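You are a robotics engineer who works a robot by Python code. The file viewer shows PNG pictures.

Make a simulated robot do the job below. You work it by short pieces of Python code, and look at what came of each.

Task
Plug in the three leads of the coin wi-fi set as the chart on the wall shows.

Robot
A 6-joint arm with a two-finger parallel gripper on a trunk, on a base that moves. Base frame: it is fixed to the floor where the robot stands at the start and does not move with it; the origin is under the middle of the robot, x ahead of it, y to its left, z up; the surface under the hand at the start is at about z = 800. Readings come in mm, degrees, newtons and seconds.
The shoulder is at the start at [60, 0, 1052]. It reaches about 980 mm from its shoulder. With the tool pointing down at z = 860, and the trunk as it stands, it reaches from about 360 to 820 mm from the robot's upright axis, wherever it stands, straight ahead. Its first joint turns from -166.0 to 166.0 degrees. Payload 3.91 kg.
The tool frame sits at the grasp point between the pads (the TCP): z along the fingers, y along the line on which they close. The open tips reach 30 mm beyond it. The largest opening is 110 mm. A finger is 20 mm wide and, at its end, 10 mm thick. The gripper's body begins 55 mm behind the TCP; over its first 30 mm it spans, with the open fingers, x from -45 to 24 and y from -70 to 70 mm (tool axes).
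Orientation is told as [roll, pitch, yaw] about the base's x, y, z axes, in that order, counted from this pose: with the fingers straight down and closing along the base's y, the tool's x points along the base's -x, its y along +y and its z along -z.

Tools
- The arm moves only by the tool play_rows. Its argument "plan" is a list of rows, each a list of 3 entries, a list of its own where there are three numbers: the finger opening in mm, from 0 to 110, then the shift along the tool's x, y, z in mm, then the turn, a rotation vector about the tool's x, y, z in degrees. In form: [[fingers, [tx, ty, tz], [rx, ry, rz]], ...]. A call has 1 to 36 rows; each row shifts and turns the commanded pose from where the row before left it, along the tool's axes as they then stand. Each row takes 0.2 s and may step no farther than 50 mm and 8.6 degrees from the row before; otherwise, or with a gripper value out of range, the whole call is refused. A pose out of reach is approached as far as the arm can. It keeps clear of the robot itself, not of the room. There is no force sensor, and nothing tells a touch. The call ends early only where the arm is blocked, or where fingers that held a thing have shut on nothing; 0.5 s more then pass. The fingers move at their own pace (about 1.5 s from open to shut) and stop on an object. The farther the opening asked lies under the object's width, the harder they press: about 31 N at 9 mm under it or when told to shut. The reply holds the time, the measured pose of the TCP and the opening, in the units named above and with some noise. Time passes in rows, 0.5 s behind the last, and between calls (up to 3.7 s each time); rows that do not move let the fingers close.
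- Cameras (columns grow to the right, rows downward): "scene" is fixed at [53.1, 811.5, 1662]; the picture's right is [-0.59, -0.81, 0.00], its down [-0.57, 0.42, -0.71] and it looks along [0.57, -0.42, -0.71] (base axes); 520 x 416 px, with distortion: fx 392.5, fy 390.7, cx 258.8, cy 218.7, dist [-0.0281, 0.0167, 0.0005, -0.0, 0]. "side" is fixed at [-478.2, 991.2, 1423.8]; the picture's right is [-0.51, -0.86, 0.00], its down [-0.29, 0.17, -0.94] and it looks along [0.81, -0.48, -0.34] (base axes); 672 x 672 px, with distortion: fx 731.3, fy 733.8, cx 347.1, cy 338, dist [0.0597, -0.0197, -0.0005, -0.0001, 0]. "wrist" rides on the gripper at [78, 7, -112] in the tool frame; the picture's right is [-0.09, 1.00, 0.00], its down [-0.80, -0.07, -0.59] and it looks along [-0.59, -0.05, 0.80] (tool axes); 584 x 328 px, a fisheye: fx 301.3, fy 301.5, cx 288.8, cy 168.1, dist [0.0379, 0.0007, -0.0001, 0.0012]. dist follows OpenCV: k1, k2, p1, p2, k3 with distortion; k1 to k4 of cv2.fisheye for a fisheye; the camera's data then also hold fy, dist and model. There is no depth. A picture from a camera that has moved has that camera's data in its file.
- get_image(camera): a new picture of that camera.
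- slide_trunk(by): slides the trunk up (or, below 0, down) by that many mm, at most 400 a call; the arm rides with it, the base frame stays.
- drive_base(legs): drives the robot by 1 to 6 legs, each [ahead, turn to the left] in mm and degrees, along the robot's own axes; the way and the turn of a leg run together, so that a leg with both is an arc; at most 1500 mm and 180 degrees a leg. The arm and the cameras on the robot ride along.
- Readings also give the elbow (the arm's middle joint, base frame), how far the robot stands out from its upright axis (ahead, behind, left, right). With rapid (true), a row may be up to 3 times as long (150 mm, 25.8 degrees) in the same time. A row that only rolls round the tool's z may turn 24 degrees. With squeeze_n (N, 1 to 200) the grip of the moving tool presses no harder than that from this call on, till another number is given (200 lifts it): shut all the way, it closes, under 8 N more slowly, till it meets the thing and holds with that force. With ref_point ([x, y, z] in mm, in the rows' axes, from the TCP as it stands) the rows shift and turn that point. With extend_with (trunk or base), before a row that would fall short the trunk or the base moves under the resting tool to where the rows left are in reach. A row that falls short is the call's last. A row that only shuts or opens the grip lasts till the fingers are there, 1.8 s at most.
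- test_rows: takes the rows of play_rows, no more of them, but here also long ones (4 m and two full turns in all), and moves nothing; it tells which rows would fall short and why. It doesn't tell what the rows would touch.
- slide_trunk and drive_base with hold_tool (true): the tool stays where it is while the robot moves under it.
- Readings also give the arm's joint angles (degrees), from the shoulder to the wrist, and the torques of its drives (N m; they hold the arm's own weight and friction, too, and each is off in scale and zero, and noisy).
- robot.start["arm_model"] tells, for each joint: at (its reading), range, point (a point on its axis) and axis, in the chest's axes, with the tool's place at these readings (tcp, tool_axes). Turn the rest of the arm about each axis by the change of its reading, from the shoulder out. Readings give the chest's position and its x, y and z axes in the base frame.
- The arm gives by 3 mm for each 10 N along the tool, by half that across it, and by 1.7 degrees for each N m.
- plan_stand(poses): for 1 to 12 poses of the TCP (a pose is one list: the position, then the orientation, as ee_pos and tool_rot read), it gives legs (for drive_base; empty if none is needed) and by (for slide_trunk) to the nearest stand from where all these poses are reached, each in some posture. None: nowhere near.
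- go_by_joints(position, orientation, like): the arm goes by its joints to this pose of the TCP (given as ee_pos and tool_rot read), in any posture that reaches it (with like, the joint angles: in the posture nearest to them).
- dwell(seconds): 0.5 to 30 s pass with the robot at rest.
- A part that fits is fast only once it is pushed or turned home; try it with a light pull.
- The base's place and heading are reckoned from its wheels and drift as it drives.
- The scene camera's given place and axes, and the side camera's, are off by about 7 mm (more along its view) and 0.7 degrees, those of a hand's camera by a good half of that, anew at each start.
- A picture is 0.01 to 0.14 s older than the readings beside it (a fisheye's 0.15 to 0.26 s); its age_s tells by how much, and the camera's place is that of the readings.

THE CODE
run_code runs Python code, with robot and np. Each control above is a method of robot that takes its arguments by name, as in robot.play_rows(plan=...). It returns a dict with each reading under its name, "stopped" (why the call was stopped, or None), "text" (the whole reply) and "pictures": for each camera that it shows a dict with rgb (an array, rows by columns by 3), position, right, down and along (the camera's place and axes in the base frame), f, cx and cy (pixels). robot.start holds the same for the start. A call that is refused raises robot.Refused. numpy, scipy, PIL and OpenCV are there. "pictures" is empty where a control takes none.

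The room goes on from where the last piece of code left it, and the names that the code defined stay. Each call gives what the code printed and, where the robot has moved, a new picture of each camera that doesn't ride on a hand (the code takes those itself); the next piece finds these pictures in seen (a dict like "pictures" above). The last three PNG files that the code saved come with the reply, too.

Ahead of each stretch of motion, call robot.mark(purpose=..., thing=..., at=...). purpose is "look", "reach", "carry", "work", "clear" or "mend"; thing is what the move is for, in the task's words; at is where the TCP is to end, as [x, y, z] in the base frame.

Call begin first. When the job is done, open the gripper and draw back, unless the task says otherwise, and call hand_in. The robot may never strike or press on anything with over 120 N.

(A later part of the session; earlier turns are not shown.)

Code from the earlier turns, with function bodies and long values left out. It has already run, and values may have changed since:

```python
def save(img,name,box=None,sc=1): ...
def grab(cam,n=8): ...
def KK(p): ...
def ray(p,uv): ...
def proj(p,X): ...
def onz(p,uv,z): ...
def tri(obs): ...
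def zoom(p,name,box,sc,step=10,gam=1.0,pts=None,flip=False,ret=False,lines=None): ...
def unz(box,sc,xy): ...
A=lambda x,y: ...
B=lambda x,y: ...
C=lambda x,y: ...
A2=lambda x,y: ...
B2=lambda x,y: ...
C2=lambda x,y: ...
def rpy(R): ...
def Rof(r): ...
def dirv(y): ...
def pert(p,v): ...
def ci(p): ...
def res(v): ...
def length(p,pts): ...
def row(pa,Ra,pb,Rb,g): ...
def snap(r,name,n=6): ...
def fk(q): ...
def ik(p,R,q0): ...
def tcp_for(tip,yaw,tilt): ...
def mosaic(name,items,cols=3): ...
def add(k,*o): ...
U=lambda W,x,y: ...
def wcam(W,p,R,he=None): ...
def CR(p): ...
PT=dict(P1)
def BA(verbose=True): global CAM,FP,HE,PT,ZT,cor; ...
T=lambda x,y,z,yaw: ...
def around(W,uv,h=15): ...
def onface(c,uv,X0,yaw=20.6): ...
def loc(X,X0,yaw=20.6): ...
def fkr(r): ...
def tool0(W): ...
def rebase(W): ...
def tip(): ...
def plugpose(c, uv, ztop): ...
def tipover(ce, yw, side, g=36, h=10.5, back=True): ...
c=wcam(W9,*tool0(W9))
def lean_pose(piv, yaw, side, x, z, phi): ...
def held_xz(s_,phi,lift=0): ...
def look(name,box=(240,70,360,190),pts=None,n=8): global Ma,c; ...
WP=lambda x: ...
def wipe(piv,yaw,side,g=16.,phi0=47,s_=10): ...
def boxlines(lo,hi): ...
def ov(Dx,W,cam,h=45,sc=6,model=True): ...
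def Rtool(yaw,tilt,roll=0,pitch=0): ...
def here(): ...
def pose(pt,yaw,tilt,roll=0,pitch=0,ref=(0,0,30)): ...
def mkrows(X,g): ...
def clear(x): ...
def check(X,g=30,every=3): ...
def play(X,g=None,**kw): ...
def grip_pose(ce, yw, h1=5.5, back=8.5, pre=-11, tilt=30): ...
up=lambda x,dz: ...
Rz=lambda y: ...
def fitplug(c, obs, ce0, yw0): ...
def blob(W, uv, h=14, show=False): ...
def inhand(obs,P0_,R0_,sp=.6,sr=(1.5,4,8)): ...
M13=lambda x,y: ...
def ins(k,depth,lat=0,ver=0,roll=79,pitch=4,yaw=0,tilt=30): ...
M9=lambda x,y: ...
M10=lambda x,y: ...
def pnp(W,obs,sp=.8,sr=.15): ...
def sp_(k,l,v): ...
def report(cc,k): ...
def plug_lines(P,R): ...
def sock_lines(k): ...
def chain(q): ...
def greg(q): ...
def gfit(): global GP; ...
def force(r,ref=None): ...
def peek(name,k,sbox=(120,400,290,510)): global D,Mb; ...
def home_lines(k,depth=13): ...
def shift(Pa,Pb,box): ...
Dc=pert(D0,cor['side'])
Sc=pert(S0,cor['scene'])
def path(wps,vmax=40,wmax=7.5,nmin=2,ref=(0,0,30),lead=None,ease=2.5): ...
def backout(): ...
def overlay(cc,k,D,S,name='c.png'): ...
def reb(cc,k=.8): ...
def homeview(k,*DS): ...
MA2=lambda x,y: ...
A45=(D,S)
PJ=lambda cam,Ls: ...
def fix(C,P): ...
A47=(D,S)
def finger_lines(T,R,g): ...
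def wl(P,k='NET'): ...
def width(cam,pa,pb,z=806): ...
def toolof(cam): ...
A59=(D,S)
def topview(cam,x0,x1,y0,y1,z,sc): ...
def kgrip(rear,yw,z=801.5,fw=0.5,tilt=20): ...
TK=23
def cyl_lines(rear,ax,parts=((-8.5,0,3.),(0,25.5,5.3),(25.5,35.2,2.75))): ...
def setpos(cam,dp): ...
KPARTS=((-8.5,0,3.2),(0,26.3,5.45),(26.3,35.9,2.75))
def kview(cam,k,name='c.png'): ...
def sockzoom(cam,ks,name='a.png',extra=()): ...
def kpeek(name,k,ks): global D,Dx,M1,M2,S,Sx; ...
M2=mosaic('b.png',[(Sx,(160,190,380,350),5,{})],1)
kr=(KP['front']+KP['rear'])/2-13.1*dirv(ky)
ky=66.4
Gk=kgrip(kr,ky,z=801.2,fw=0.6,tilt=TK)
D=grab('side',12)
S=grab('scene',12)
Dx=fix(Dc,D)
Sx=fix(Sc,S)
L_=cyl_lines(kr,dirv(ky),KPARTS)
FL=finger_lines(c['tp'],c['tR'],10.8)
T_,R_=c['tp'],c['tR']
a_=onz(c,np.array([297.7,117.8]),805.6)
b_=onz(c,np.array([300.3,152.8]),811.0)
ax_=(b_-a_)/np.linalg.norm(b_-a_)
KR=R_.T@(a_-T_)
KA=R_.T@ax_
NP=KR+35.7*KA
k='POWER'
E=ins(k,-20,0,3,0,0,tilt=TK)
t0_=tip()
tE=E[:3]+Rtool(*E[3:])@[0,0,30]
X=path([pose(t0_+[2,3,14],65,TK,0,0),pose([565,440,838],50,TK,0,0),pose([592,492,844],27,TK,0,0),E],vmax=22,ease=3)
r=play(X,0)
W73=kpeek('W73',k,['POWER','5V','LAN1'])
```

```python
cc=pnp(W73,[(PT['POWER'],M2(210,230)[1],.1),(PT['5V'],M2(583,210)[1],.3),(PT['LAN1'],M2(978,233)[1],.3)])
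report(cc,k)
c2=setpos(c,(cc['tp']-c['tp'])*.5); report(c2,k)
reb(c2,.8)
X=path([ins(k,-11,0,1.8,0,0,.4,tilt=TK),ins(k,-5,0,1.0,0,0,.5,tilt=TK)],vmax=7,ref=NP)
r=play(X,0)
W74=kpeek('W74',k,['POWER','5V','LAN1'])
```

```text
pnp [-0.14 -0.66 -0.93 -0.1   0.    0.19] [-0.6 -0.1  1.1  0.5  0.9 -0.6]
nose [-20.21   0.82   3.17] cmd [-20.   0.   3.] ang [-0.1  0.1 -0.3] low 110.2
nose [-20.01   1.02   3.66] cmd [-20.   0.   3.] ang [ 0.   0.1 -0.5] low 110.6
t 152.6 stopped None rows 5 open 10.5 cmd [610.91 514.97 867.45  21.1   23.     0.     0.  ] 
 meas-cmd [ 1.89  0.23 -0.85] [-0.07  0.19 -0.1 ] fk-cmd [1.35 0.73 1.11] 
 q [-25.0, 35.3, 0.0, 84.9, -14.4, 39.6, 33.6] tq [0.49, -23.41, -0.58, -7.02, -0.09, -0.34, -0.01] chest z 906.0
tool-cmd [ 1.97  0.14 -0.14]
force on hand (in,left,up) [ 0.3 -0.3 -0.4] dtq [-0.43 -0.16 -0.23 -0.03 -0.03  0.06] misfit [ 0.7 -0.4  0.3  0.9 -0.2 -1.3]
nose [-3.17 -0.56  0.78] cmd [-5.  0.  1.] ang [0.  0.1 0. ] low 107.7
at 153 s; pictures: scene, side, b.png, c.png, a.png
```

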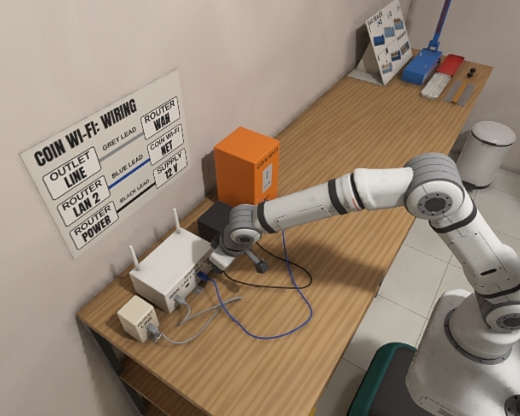

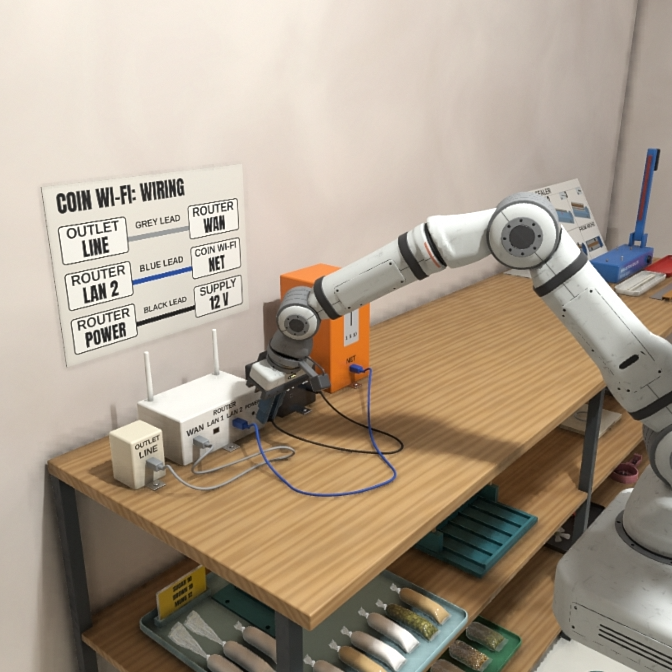

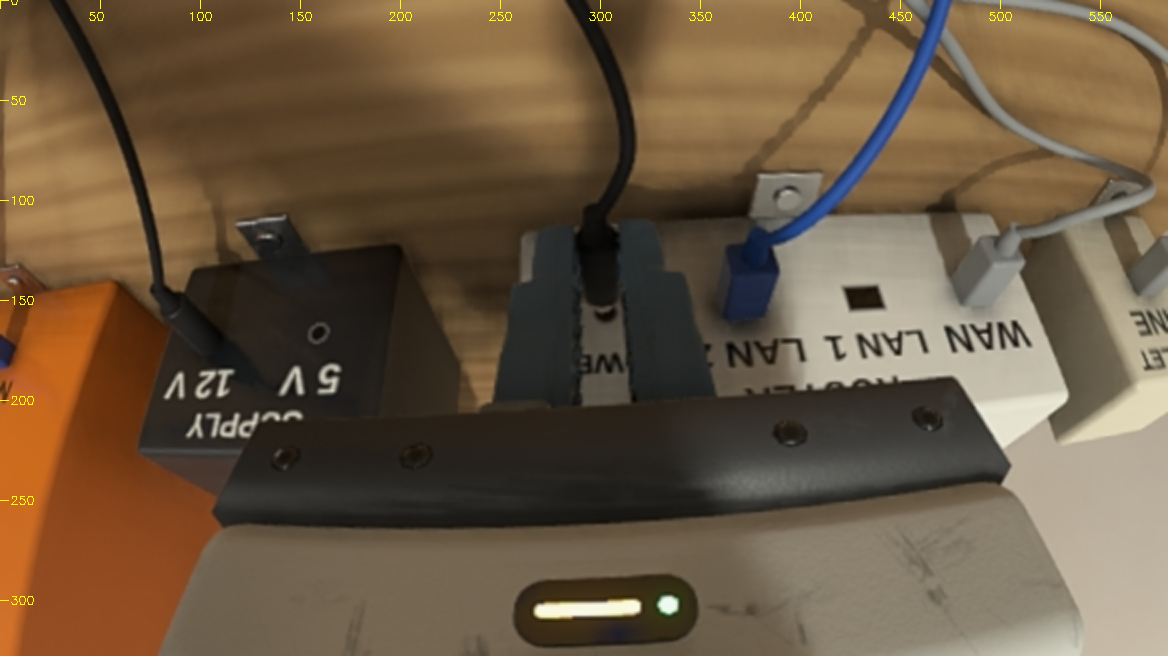

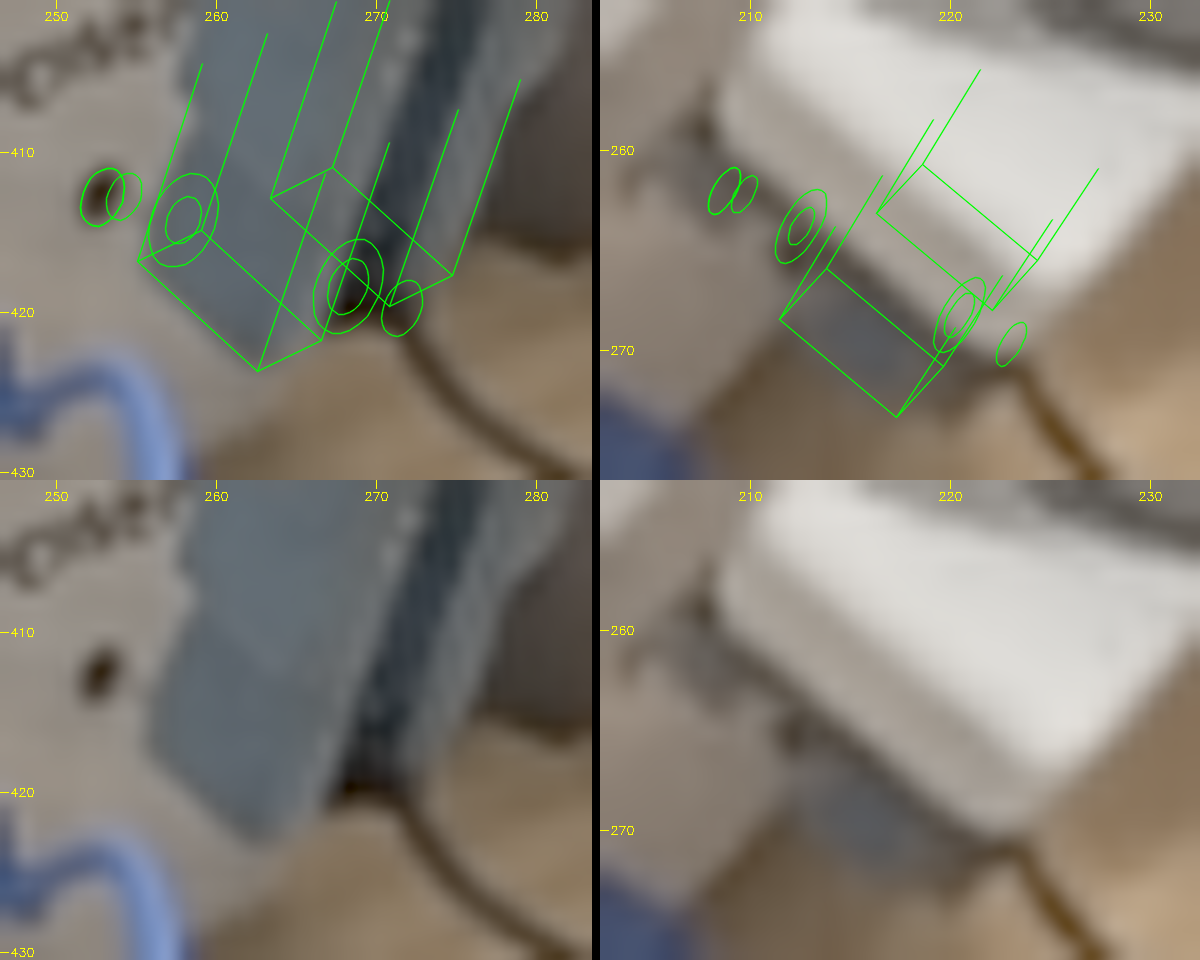

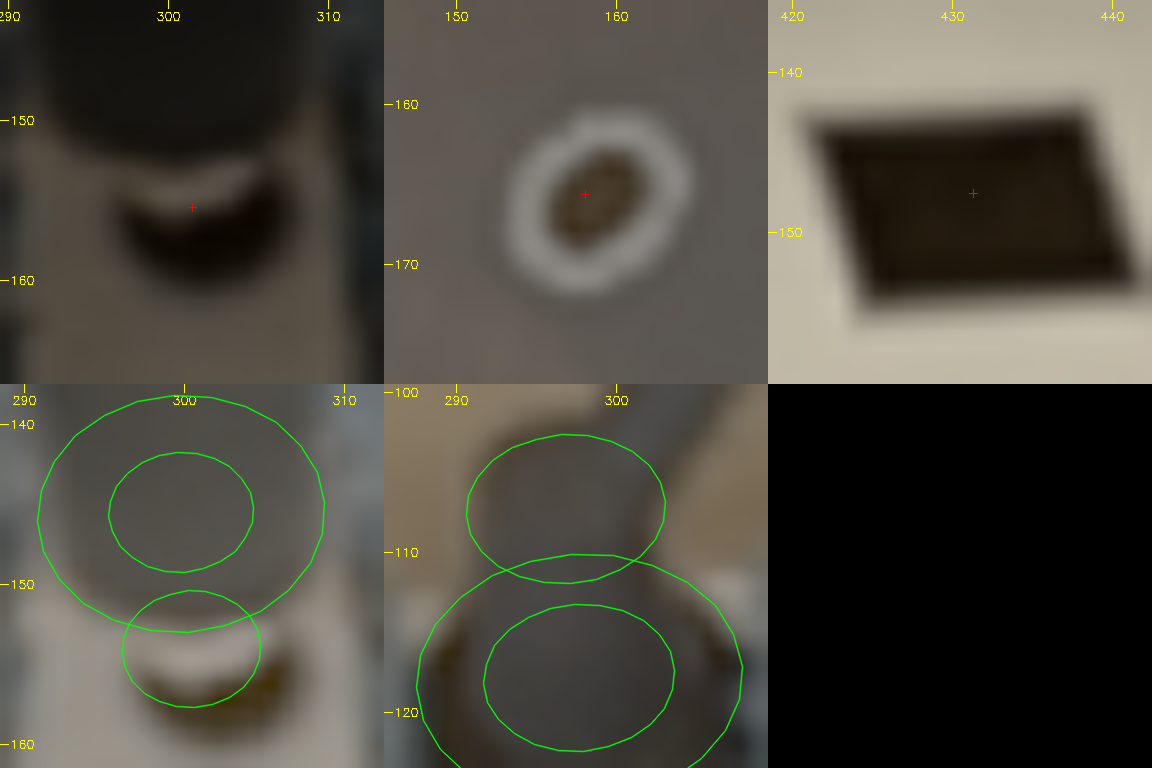

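```python
cc=pnp(W74,[(PT['POWER'],M2(203,216)[1],.12),(PT['5V'],M2(597,201)[1]+[.3,.1],.3),(PT['LAN1'],M2(978,210)[1]+[.3,-.2],.3)])
report(cc,k)
reb(cc,.85)
X=np.array([ins(k,d,-.1,v,0,0,.5,tilt=TK) for d,v in [(-2.2,.1),(0,0),(2,0),(4.5,0)]])
robot.mark(purpose='work',thing='black lead plug into ROUTER POWER',at=[float(v) for v in ins(k,10,0,0,0,0,tilt=TK)[:3]])
r=play(X,0,squeeze_n=30)
W75=kpeek('W75',k,['POWER','5V','LAN1'])
```

```text
pnp [-0.31 -0.53 -0.17 -0.07 -0.01 -0.04] [ 0.2  0.3 -0.5 -0.3 -0.3 -0.6]
nose [-3.65 -1.01  0.6 ] cmd [-5.  0.  1.] ang [-0.1  0.1  0. ] low 107.5
t 153.6 stopped None rows 4 open 10.5 cmd [619.84 518.22 866.45  21.1   23.     0.     0.  ] 
 meas-cmd [-1.94 -0.52  0.15] [-0.32  0.31 -0.28] fk-cmd [-2.97 -0.2   1.18] 
 q [-24.9, 36.2, 0.0, 83.4, -14.3, 40.5, 33.5] tq [0.1, -23.19, -0.12, -8.06, 0.13, -1.0, -0.16] chest z 906.0
tool-cmd [-2.38 -0.57  0.14]
force on hand (in,left,up) [-2.5 -2.4  0.6] dtq [-0.82  0.36 -1.23  0.2  -0.69 -0.09] misfit [-0.7 -0.4  1.2 -1.4 -0.4  0.6]
nose [ 1.91 -0.04 -0.09] cmd [ 4.5 -0.1  0. ] ang [-0.2  0.3 -0.1] low 107.0
at 154 s; pictures: scene, side, b.png, c.png, a.png
```

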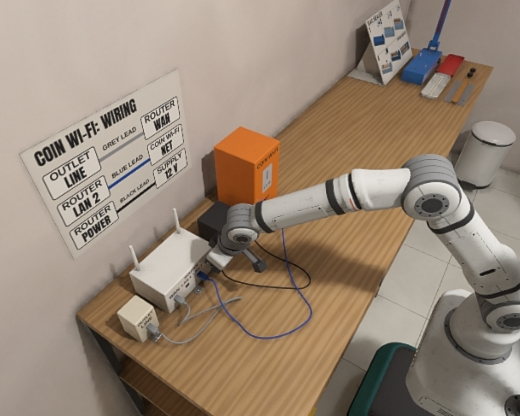

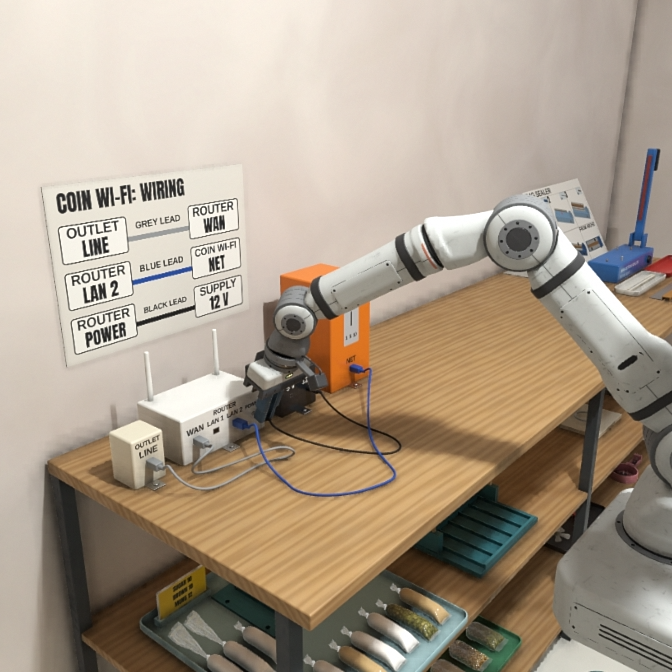

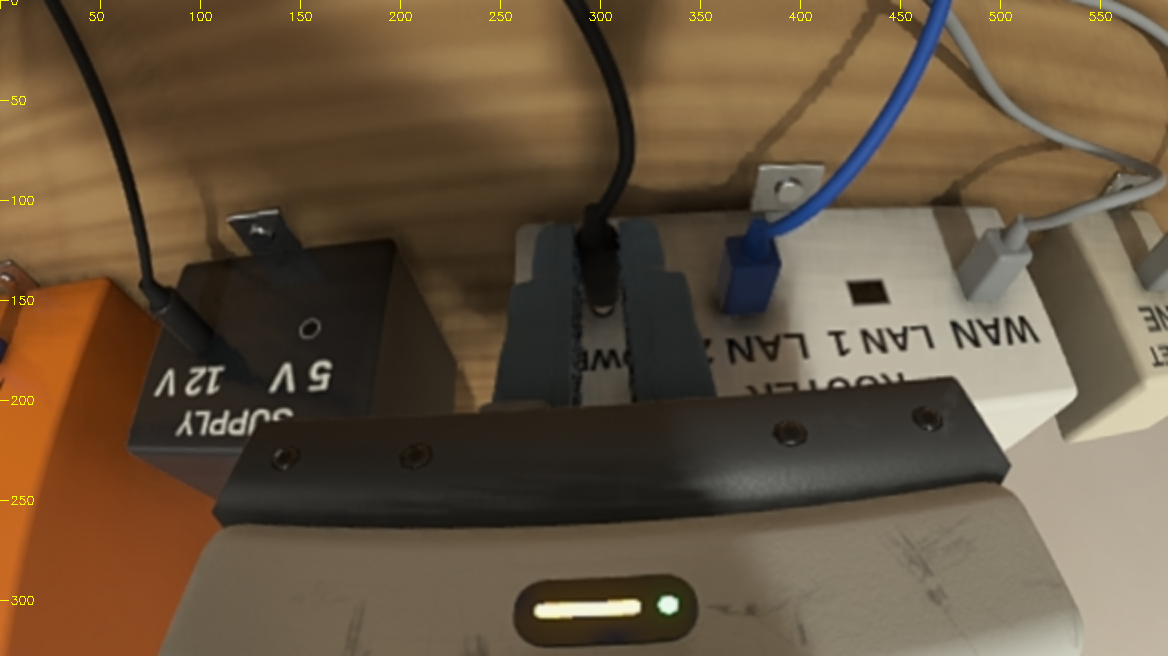

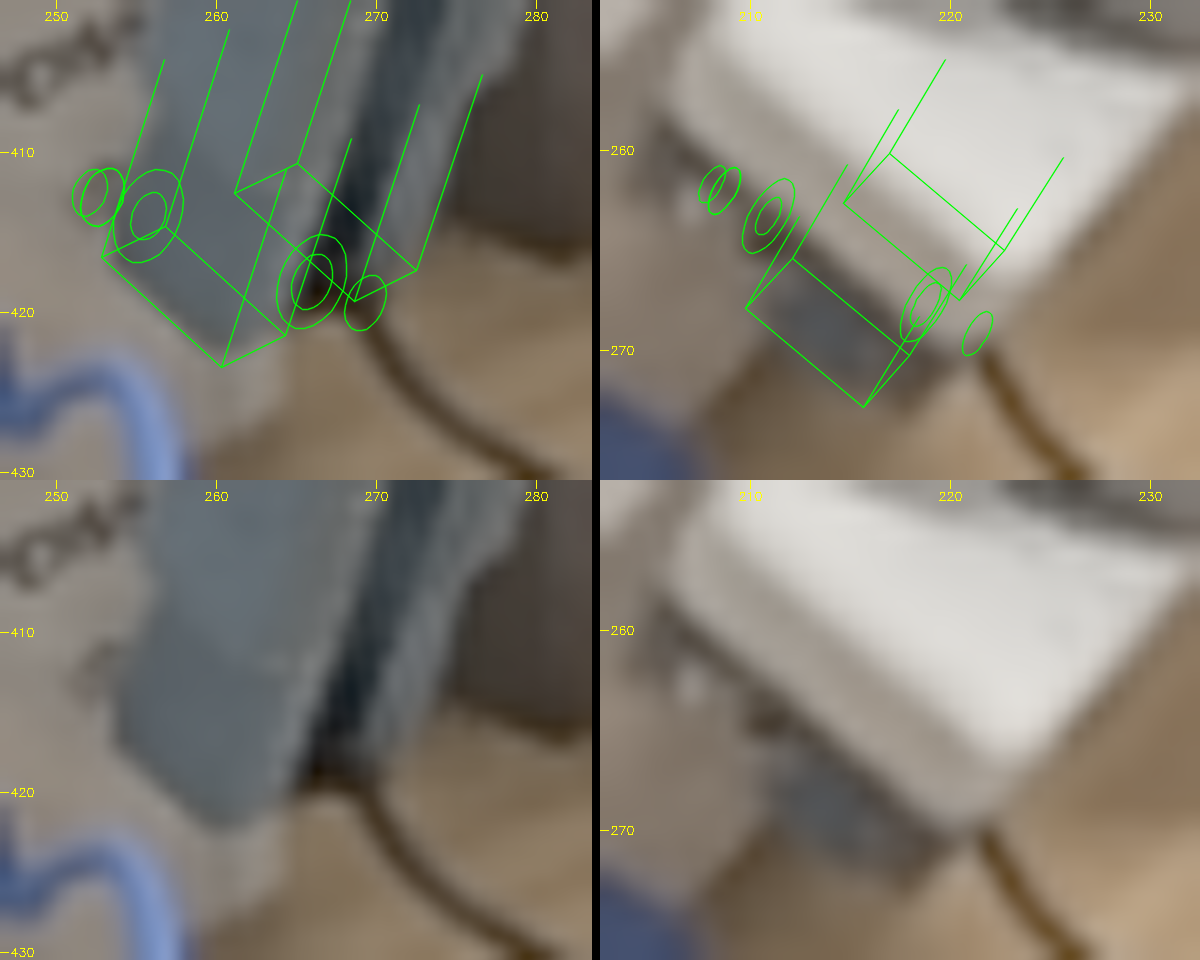

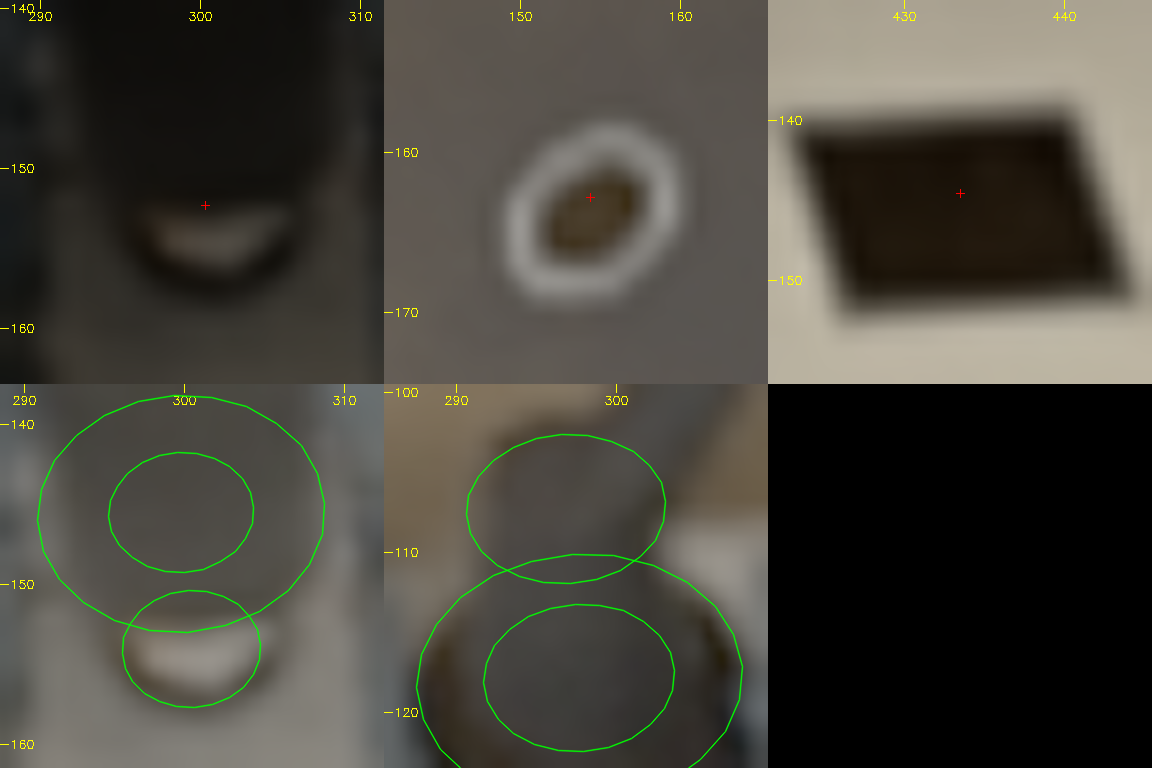

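```python
X=np.array([ins(k,d,-.4,v,0,0,.5,tilt=TK+t_) for d,v,t_ in [(6.5,0,.1),(8.5,0,.2),(10.5,0,.3),(12.5,0,.45),(14.2,0,.6),(15.5,0,.7)]])
r=play(X,0)
W76=kpeek('W76',k,['POWER','5V','LAN1']); A76=(D,S)
```

```text
t 155.0 stopped None rows 6 open 10.5 cmd [629.93 521.69 865.97  21.1   23.7    0.     0.  ] 
 meas-cmd [-4.03 -1.59  0.13] [-0.48  0.99 -0.34] fk-cmd [-6.   -2.26 -0.17] 
 q [-24.5, 37.5, 0.0, 81.1, -13.8, 41.7, 32.8] tq [2.21, -24.11, -0.2, -11.14, -0.51, -2.93, -0.17] chest z 904.7
tool-cmd [-5.   -1.45 -0.02]
force on hand (in,left,up) [-12.7  -3.1   1.1] dtq [ 1.29 -0.11 -4.25 -0.44 -2.62 -0.1 ] misfit [-1.1  0.1  0.5 -2.   0.   0.3]
nose [ 9.74 -0.37 -0.84] cmd [15.5 -0.4  0. ] ang [-0.2  0.4 -0.3] low 106.5
at 155 s; pictures: scene, side, b.png, c.png, a.png
```

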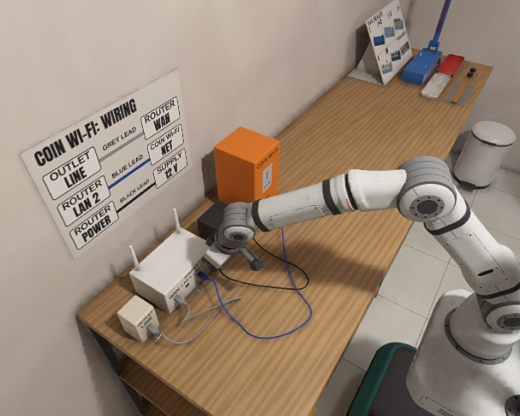

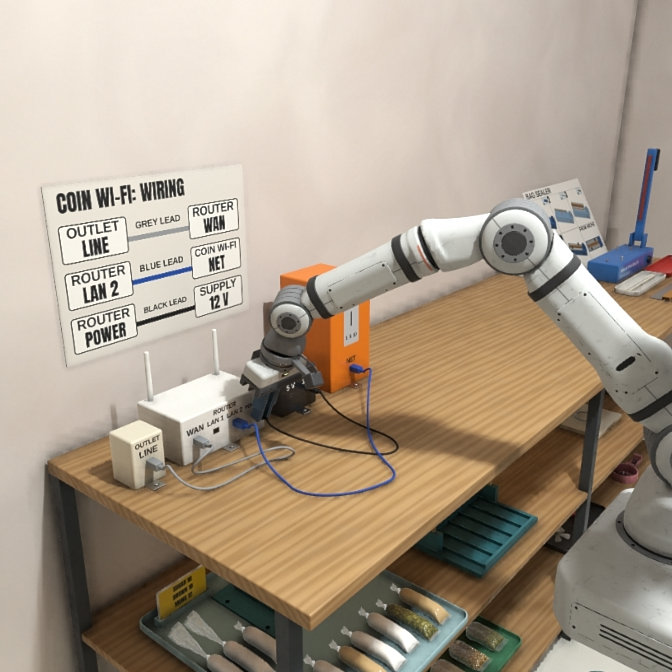

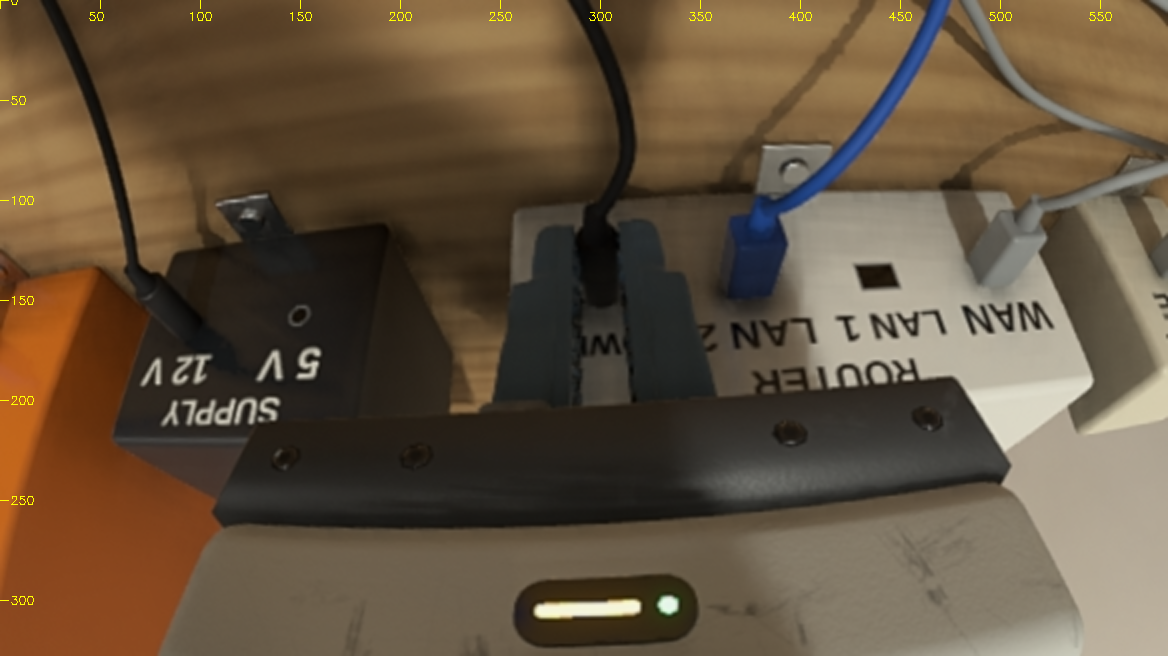

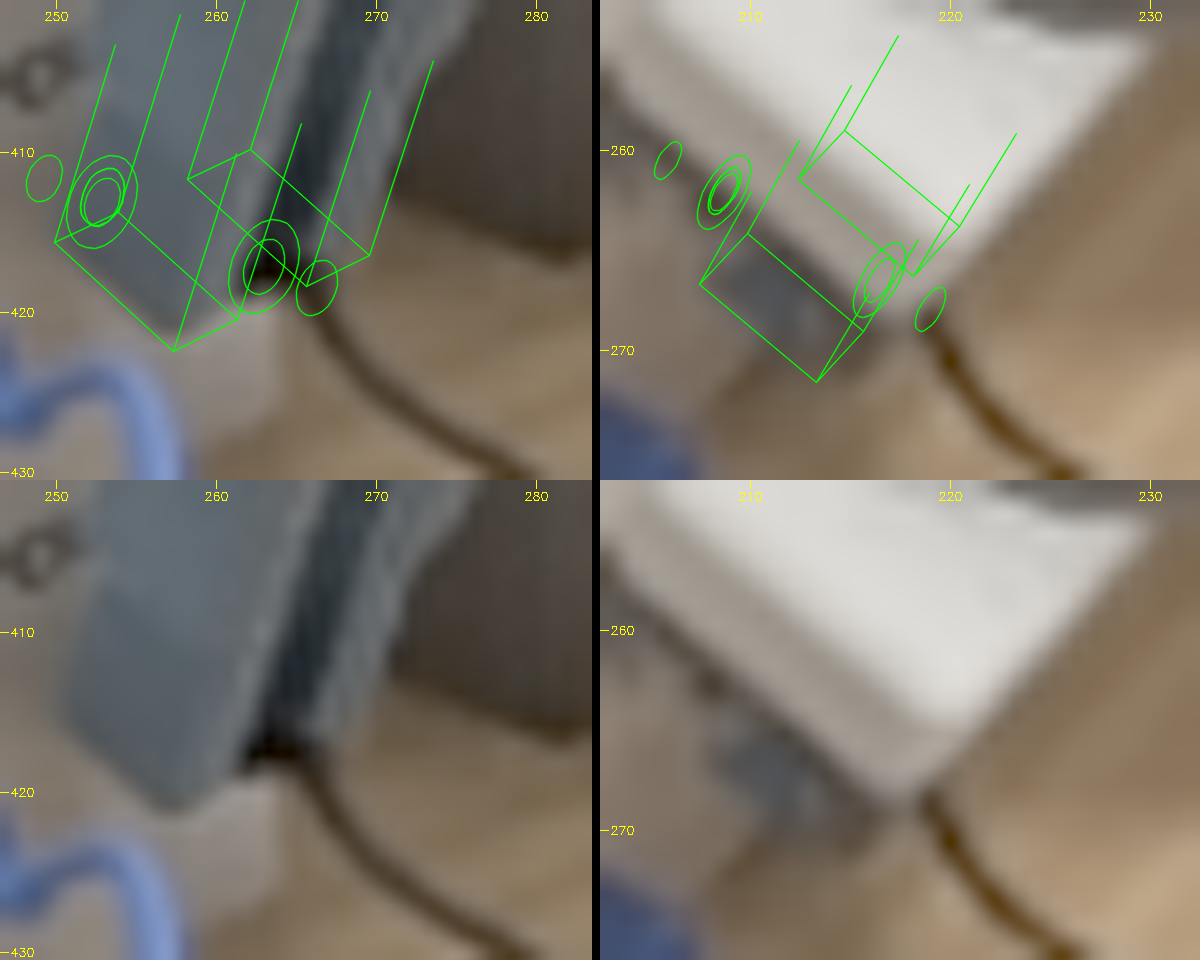

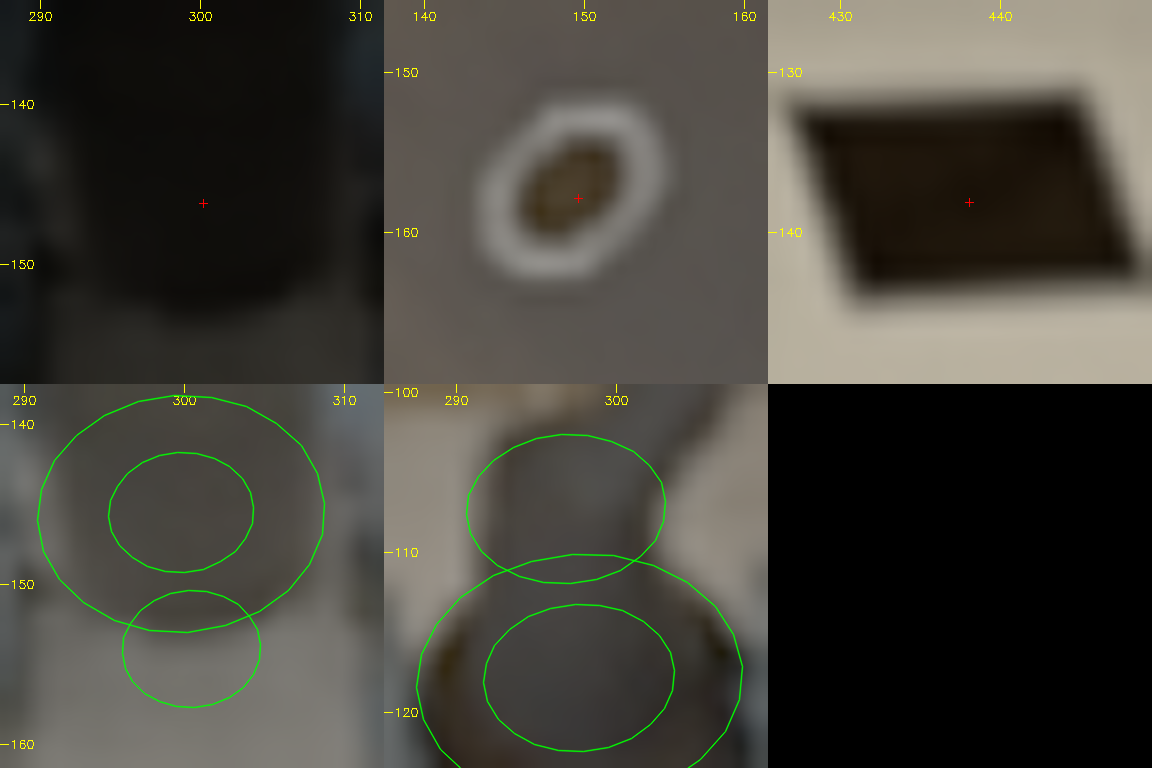

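```python
X=np.array([ins(k,d,-.5,0,0,0,.6,tilt=TK+t_) for d,t_ in [(17.3,.9),(19,1.1)]])
r=play(X,0)
W77=look('W77',(265,90,335,190),pts=None); force(r); report(c,k)
D=grab('side',16); S=grab('scene',16); A77=(D,S)
print(shift(W76,W77,(422,124,454,150)),shift(W76,W77,(288,96,310,128)),shift(W76,W77,(291,162,311,182)),shift(A76[0],A77[0],(248,405,268,424)))
```

```text
t 155.6 stopped None rows 2 open 10.6 cmd [633.09 522.69 865.69  21.2   24.1    0.     0.  ] 
 meas-cmd [-6.99 -2.59  0.41] [-0.62  1.37 -0.34] fk-cmd [-7.57 -2.65  0.1 ] 
 q [-24.5, 37.6, 0.0, 80.9, -13.7, 41.7, 32.5] tq [4.23, -23.21, -0.52, -12.42, -1.35, -3.96, -0.14] chest z 904.5
tool-cmd [-7.47 -2.54  0.34]
force on hand (in,left,up) [-19.9  -2.2   2.8] dtq [ 3.31  0.83 -5.52 -1.29 -3.65 -0.07] misfit [ 0.9 -0.1 -0.3  1.6 -0.1  0.1]
nose [10.35 -0.6  -0.77] cmd [19.  -0.5  0. ] ang [-0.2  0.5 -0.2] low 106.6
[ 1.   0.2 -0.1] [ 0.99 -0.1  -0.2 ] [ 0.99 -0.1  -0.5 ] [1. 0. 0.]
at 156 s; pictures: scene, side, b.png, a.png
```

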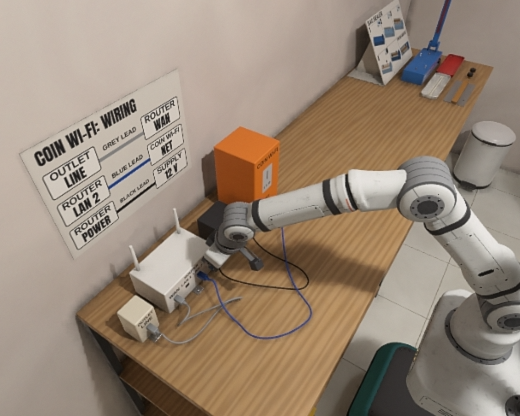

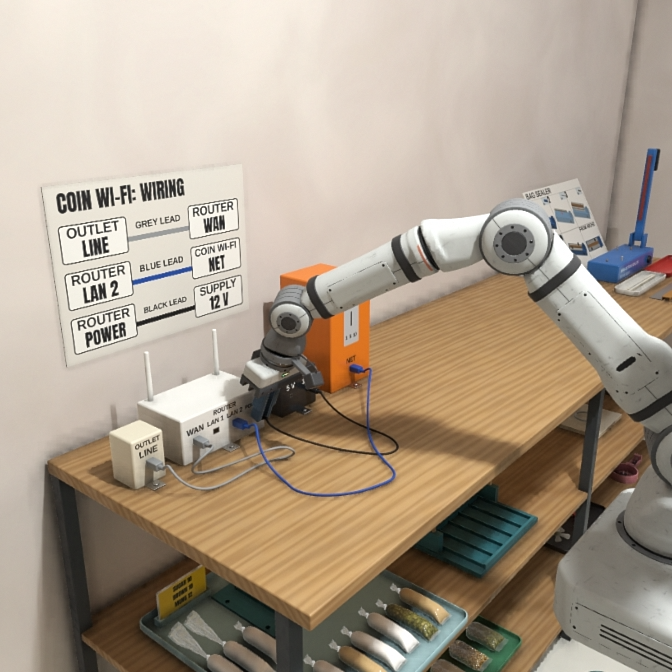

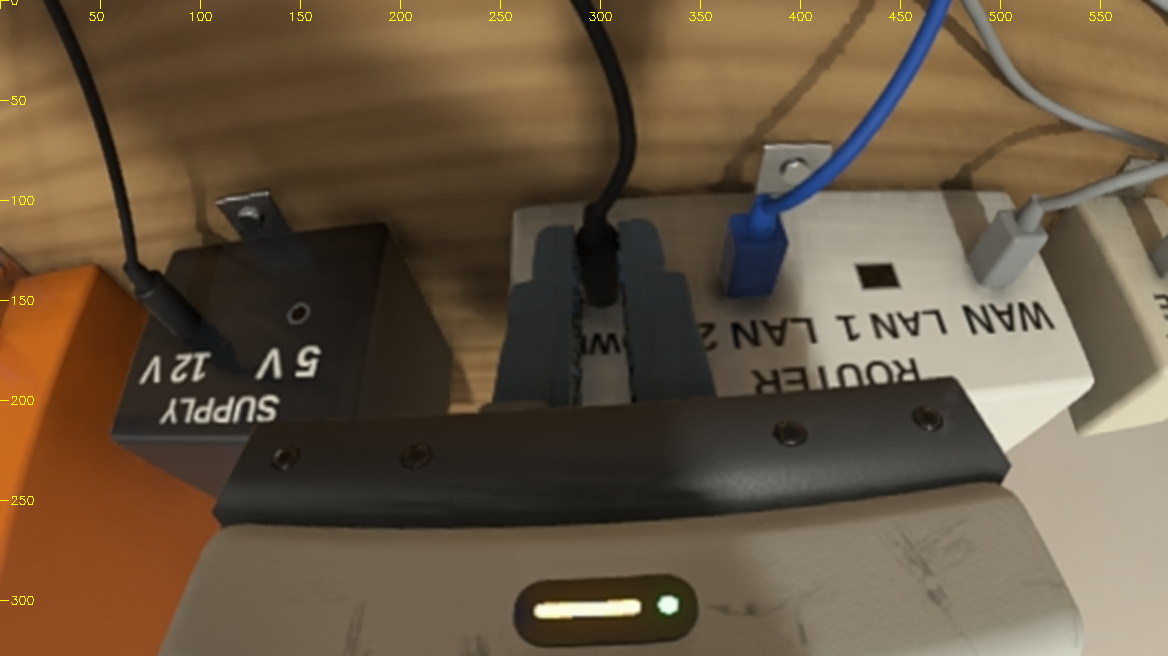

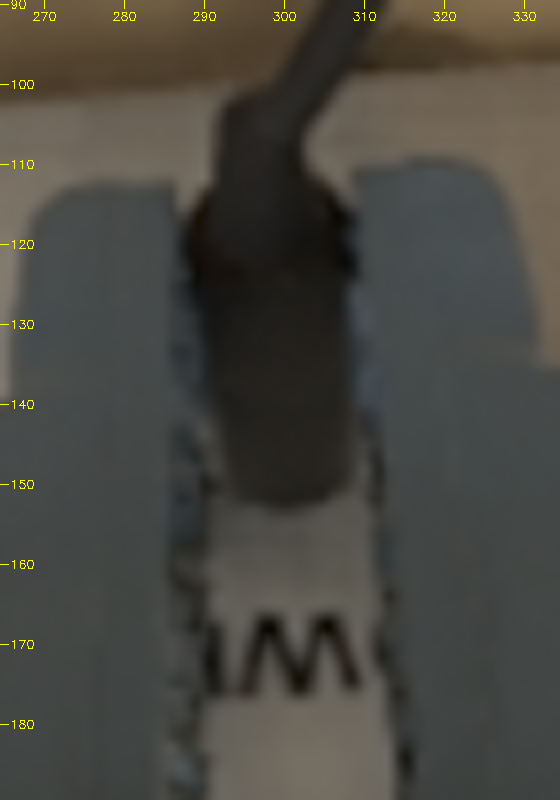

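```python
X=np.array([ins(k,d,-.5,v,0,0,.5,tilt=TK+t_) for d,v,t_ in [(14.5,-.1,.7),(11,-.1,.4),(9.2,-.2,.25),(7.8,-.2,.1)]])
r=play(X,0)
W78=look('W78',(265,90,335,190),pts=None); force(r); report(c,k)
D=grab('side',16); S=grab('scene',16); A78=(D,S)
print(shift(W77,W78,(422,124,454,150)),shift(W77,W78,(288,96,310,128)),shift(W77,W78,(291,162,311,182)),shift(A77[0],A78[0],(248,405,268,424)))
```

```text
t 156.6 stopped None rows 4 open 10.5 cmd [623.02 518.99 866.18  21.1   23.1    0.     0.  ] 
 meas-cmd [ 2.78  1.01 -0.48] [-0.15 -0.38 -0.32] fk-cmd [2.11 2.44 1.64] 
 q [-24.7, 36.8, 0.0, 82.3, -14.8, 40.3, 33.7] tq [-1.63, -24.97, -0.55, -5.27, 0.59, 0.44, -0.13] chest z 904.9
tool-cmd [2.28 1.47 0.49]
force on hand (in,left,up) [ 6.6 -1.5 -1.6] dtq [-2.55 -1.19  1.6   0.66  0.76 -0.06] misfit [-0.6  1.  -1.5 -0.7  0.7  0.5]
nose [10.6  -0.23  0.51] cmd [ 7.8 -0.5 -0.2] ang [-0.2 -0.5 -0.2] low 106.5
[ 1.   0.1 -0.4] [ 1.  -0.1 -0.3] [ 1.   0.  -0.1] [0.99 0.   0.1 ]
at 157 s; pictures: scene, side, b.png, a.png
```

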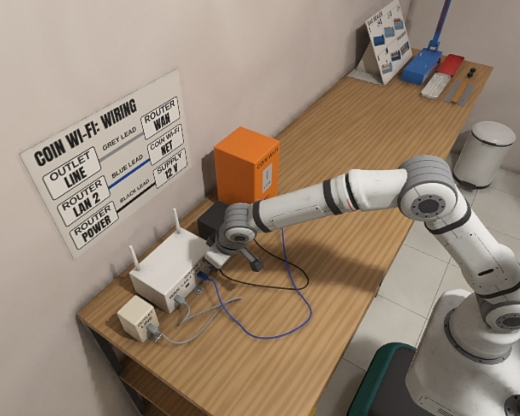

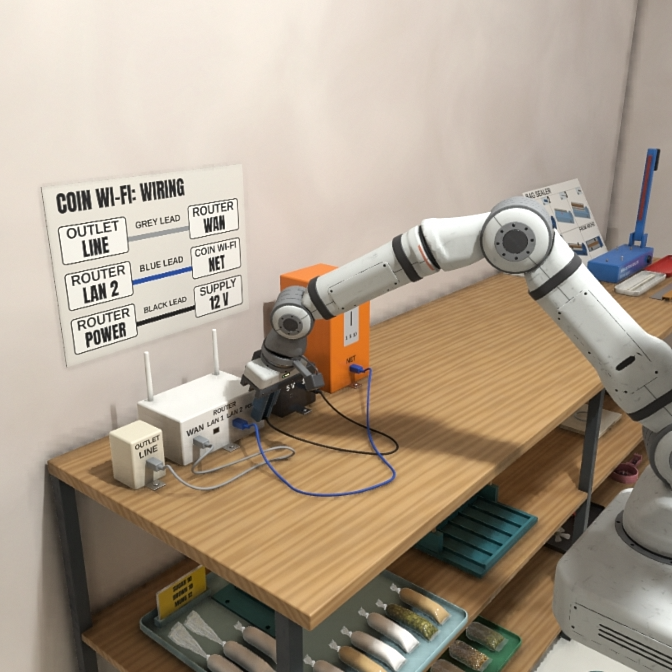

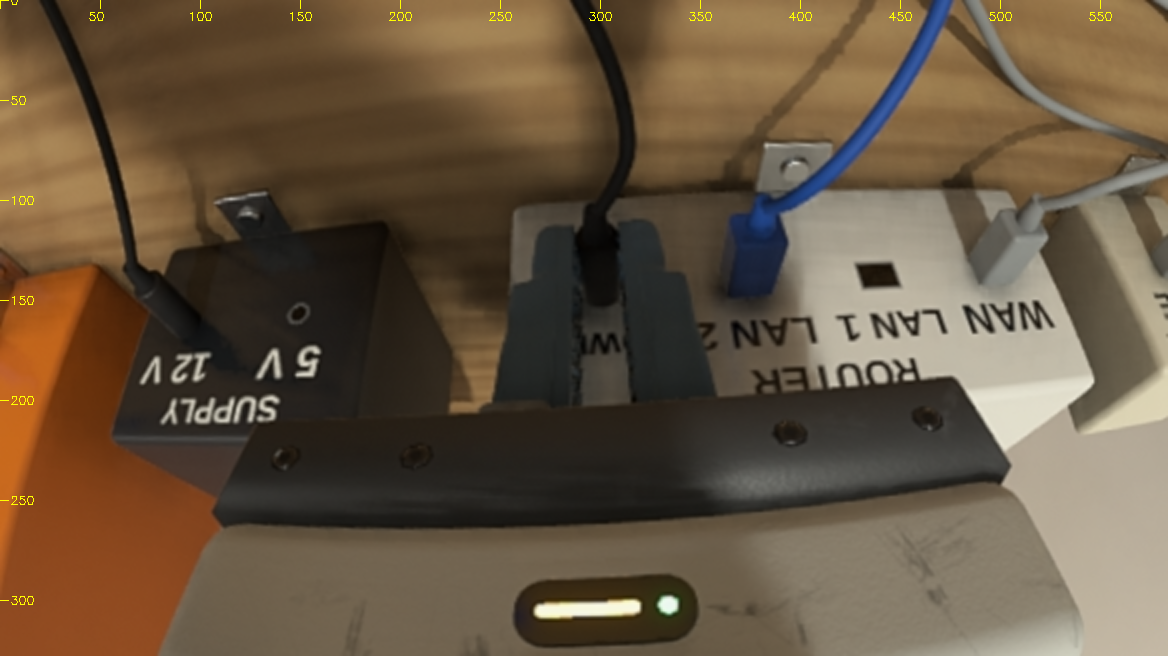

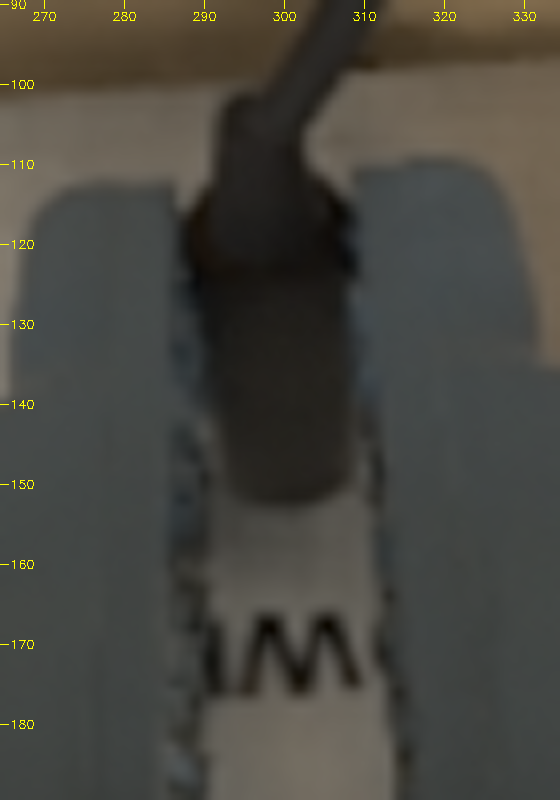

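```python
x0=ins(k,10,-.5,-.1,0,0,.5,tilt=TK+.2)
Ef=ins(k,-130,-25,150,0,0,0,tilt=15)
robot.mark(purpose='clear',thing='black lead plug in ROUTER POWER',at=[float(v) for v in Ef[:3]])
r=play(np.array([x0,x0]),22)
X=path([ins(k,2,-.5,17,0,0,.5,tilt=TK),ins(k,-35,-5,70,0,0,0,tilt=21),Ef],vmax=32,ease=3)
r=play(X,[22]*3+[80]*(len(X)-3),squeeze_n=200)
W79=look('W79',(265,90,335,190),pts=None)
D=grab('side',16); S=grab('scene',16); Dx=fix(Dc,D); Sx=fix(Sc,S)
its=[]
for q_ in ('LINE','WAN','LAN2','POWER','12V','NET'):
    u=proj(Dx,PT[q_]).round().astype(int); its.append((Dx,(u[0]-18,u[1]-22,u[0]+22,u[1]+16),10,dict(gam=.55 if q_=='12V' else 1)))
M1=mosaic('c.png',its,3)
M2=mosaic('b.png',[(Dx,(35,155,425,510),3,{})],1)
print(shift(A47[0],D,(229,415,241,430)),shift(A59[0],D,(346,361,357,373)),shift(A45[0],D,(190,432,202,446)),shift(A45[0],D,(144,455,160,472)))
```

```text
t 157.5 stopped None rows 2 open 22.2 cmd [625.04 519.74 866.22  21.1   23.2    0.     0.  ] 
 meas-cmd [-1.04 -0.24 -0.22] [-0.18  0.47 -0.3 ] fk-cmd [-1.96  0.78 -0.37] 
 q [-24.6, 37.1, 0.0, 81.7, -13.8, 41.1, 32.8] tq [0.96, -23.78, -0.29, -7.01, -0.03, -0.3, -0.13] chest z 903.6
t 159.9 stopped None rows 10 open 79.6 cmd [ 506.5   449.38 1021.66   20.6    15.      0.      0.  ] 
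 meas-cmd [-2.    0.92  1.04] [-0.31 -0.01  0.02] fk-cmd [-2.72 -0.13  0.42] 
 q [-27.3, 14.6, 0.0, 90.7, -7.8, 61.7, 29.8] tq [1.05, -15.58, -0.16, -7.63, -0.02, -0.13, -0.09] chest z 903.6
tool-cmd [-2.15  0.7   1.05]
[ 0.94 -0.1   0.1 ] [ 0.82 -0.2  -0.1 ] [1. 0. 0.] [1.  0.1 0. ]
at 160 s; pictures: scene, side, a.png, c.png, b.png
```

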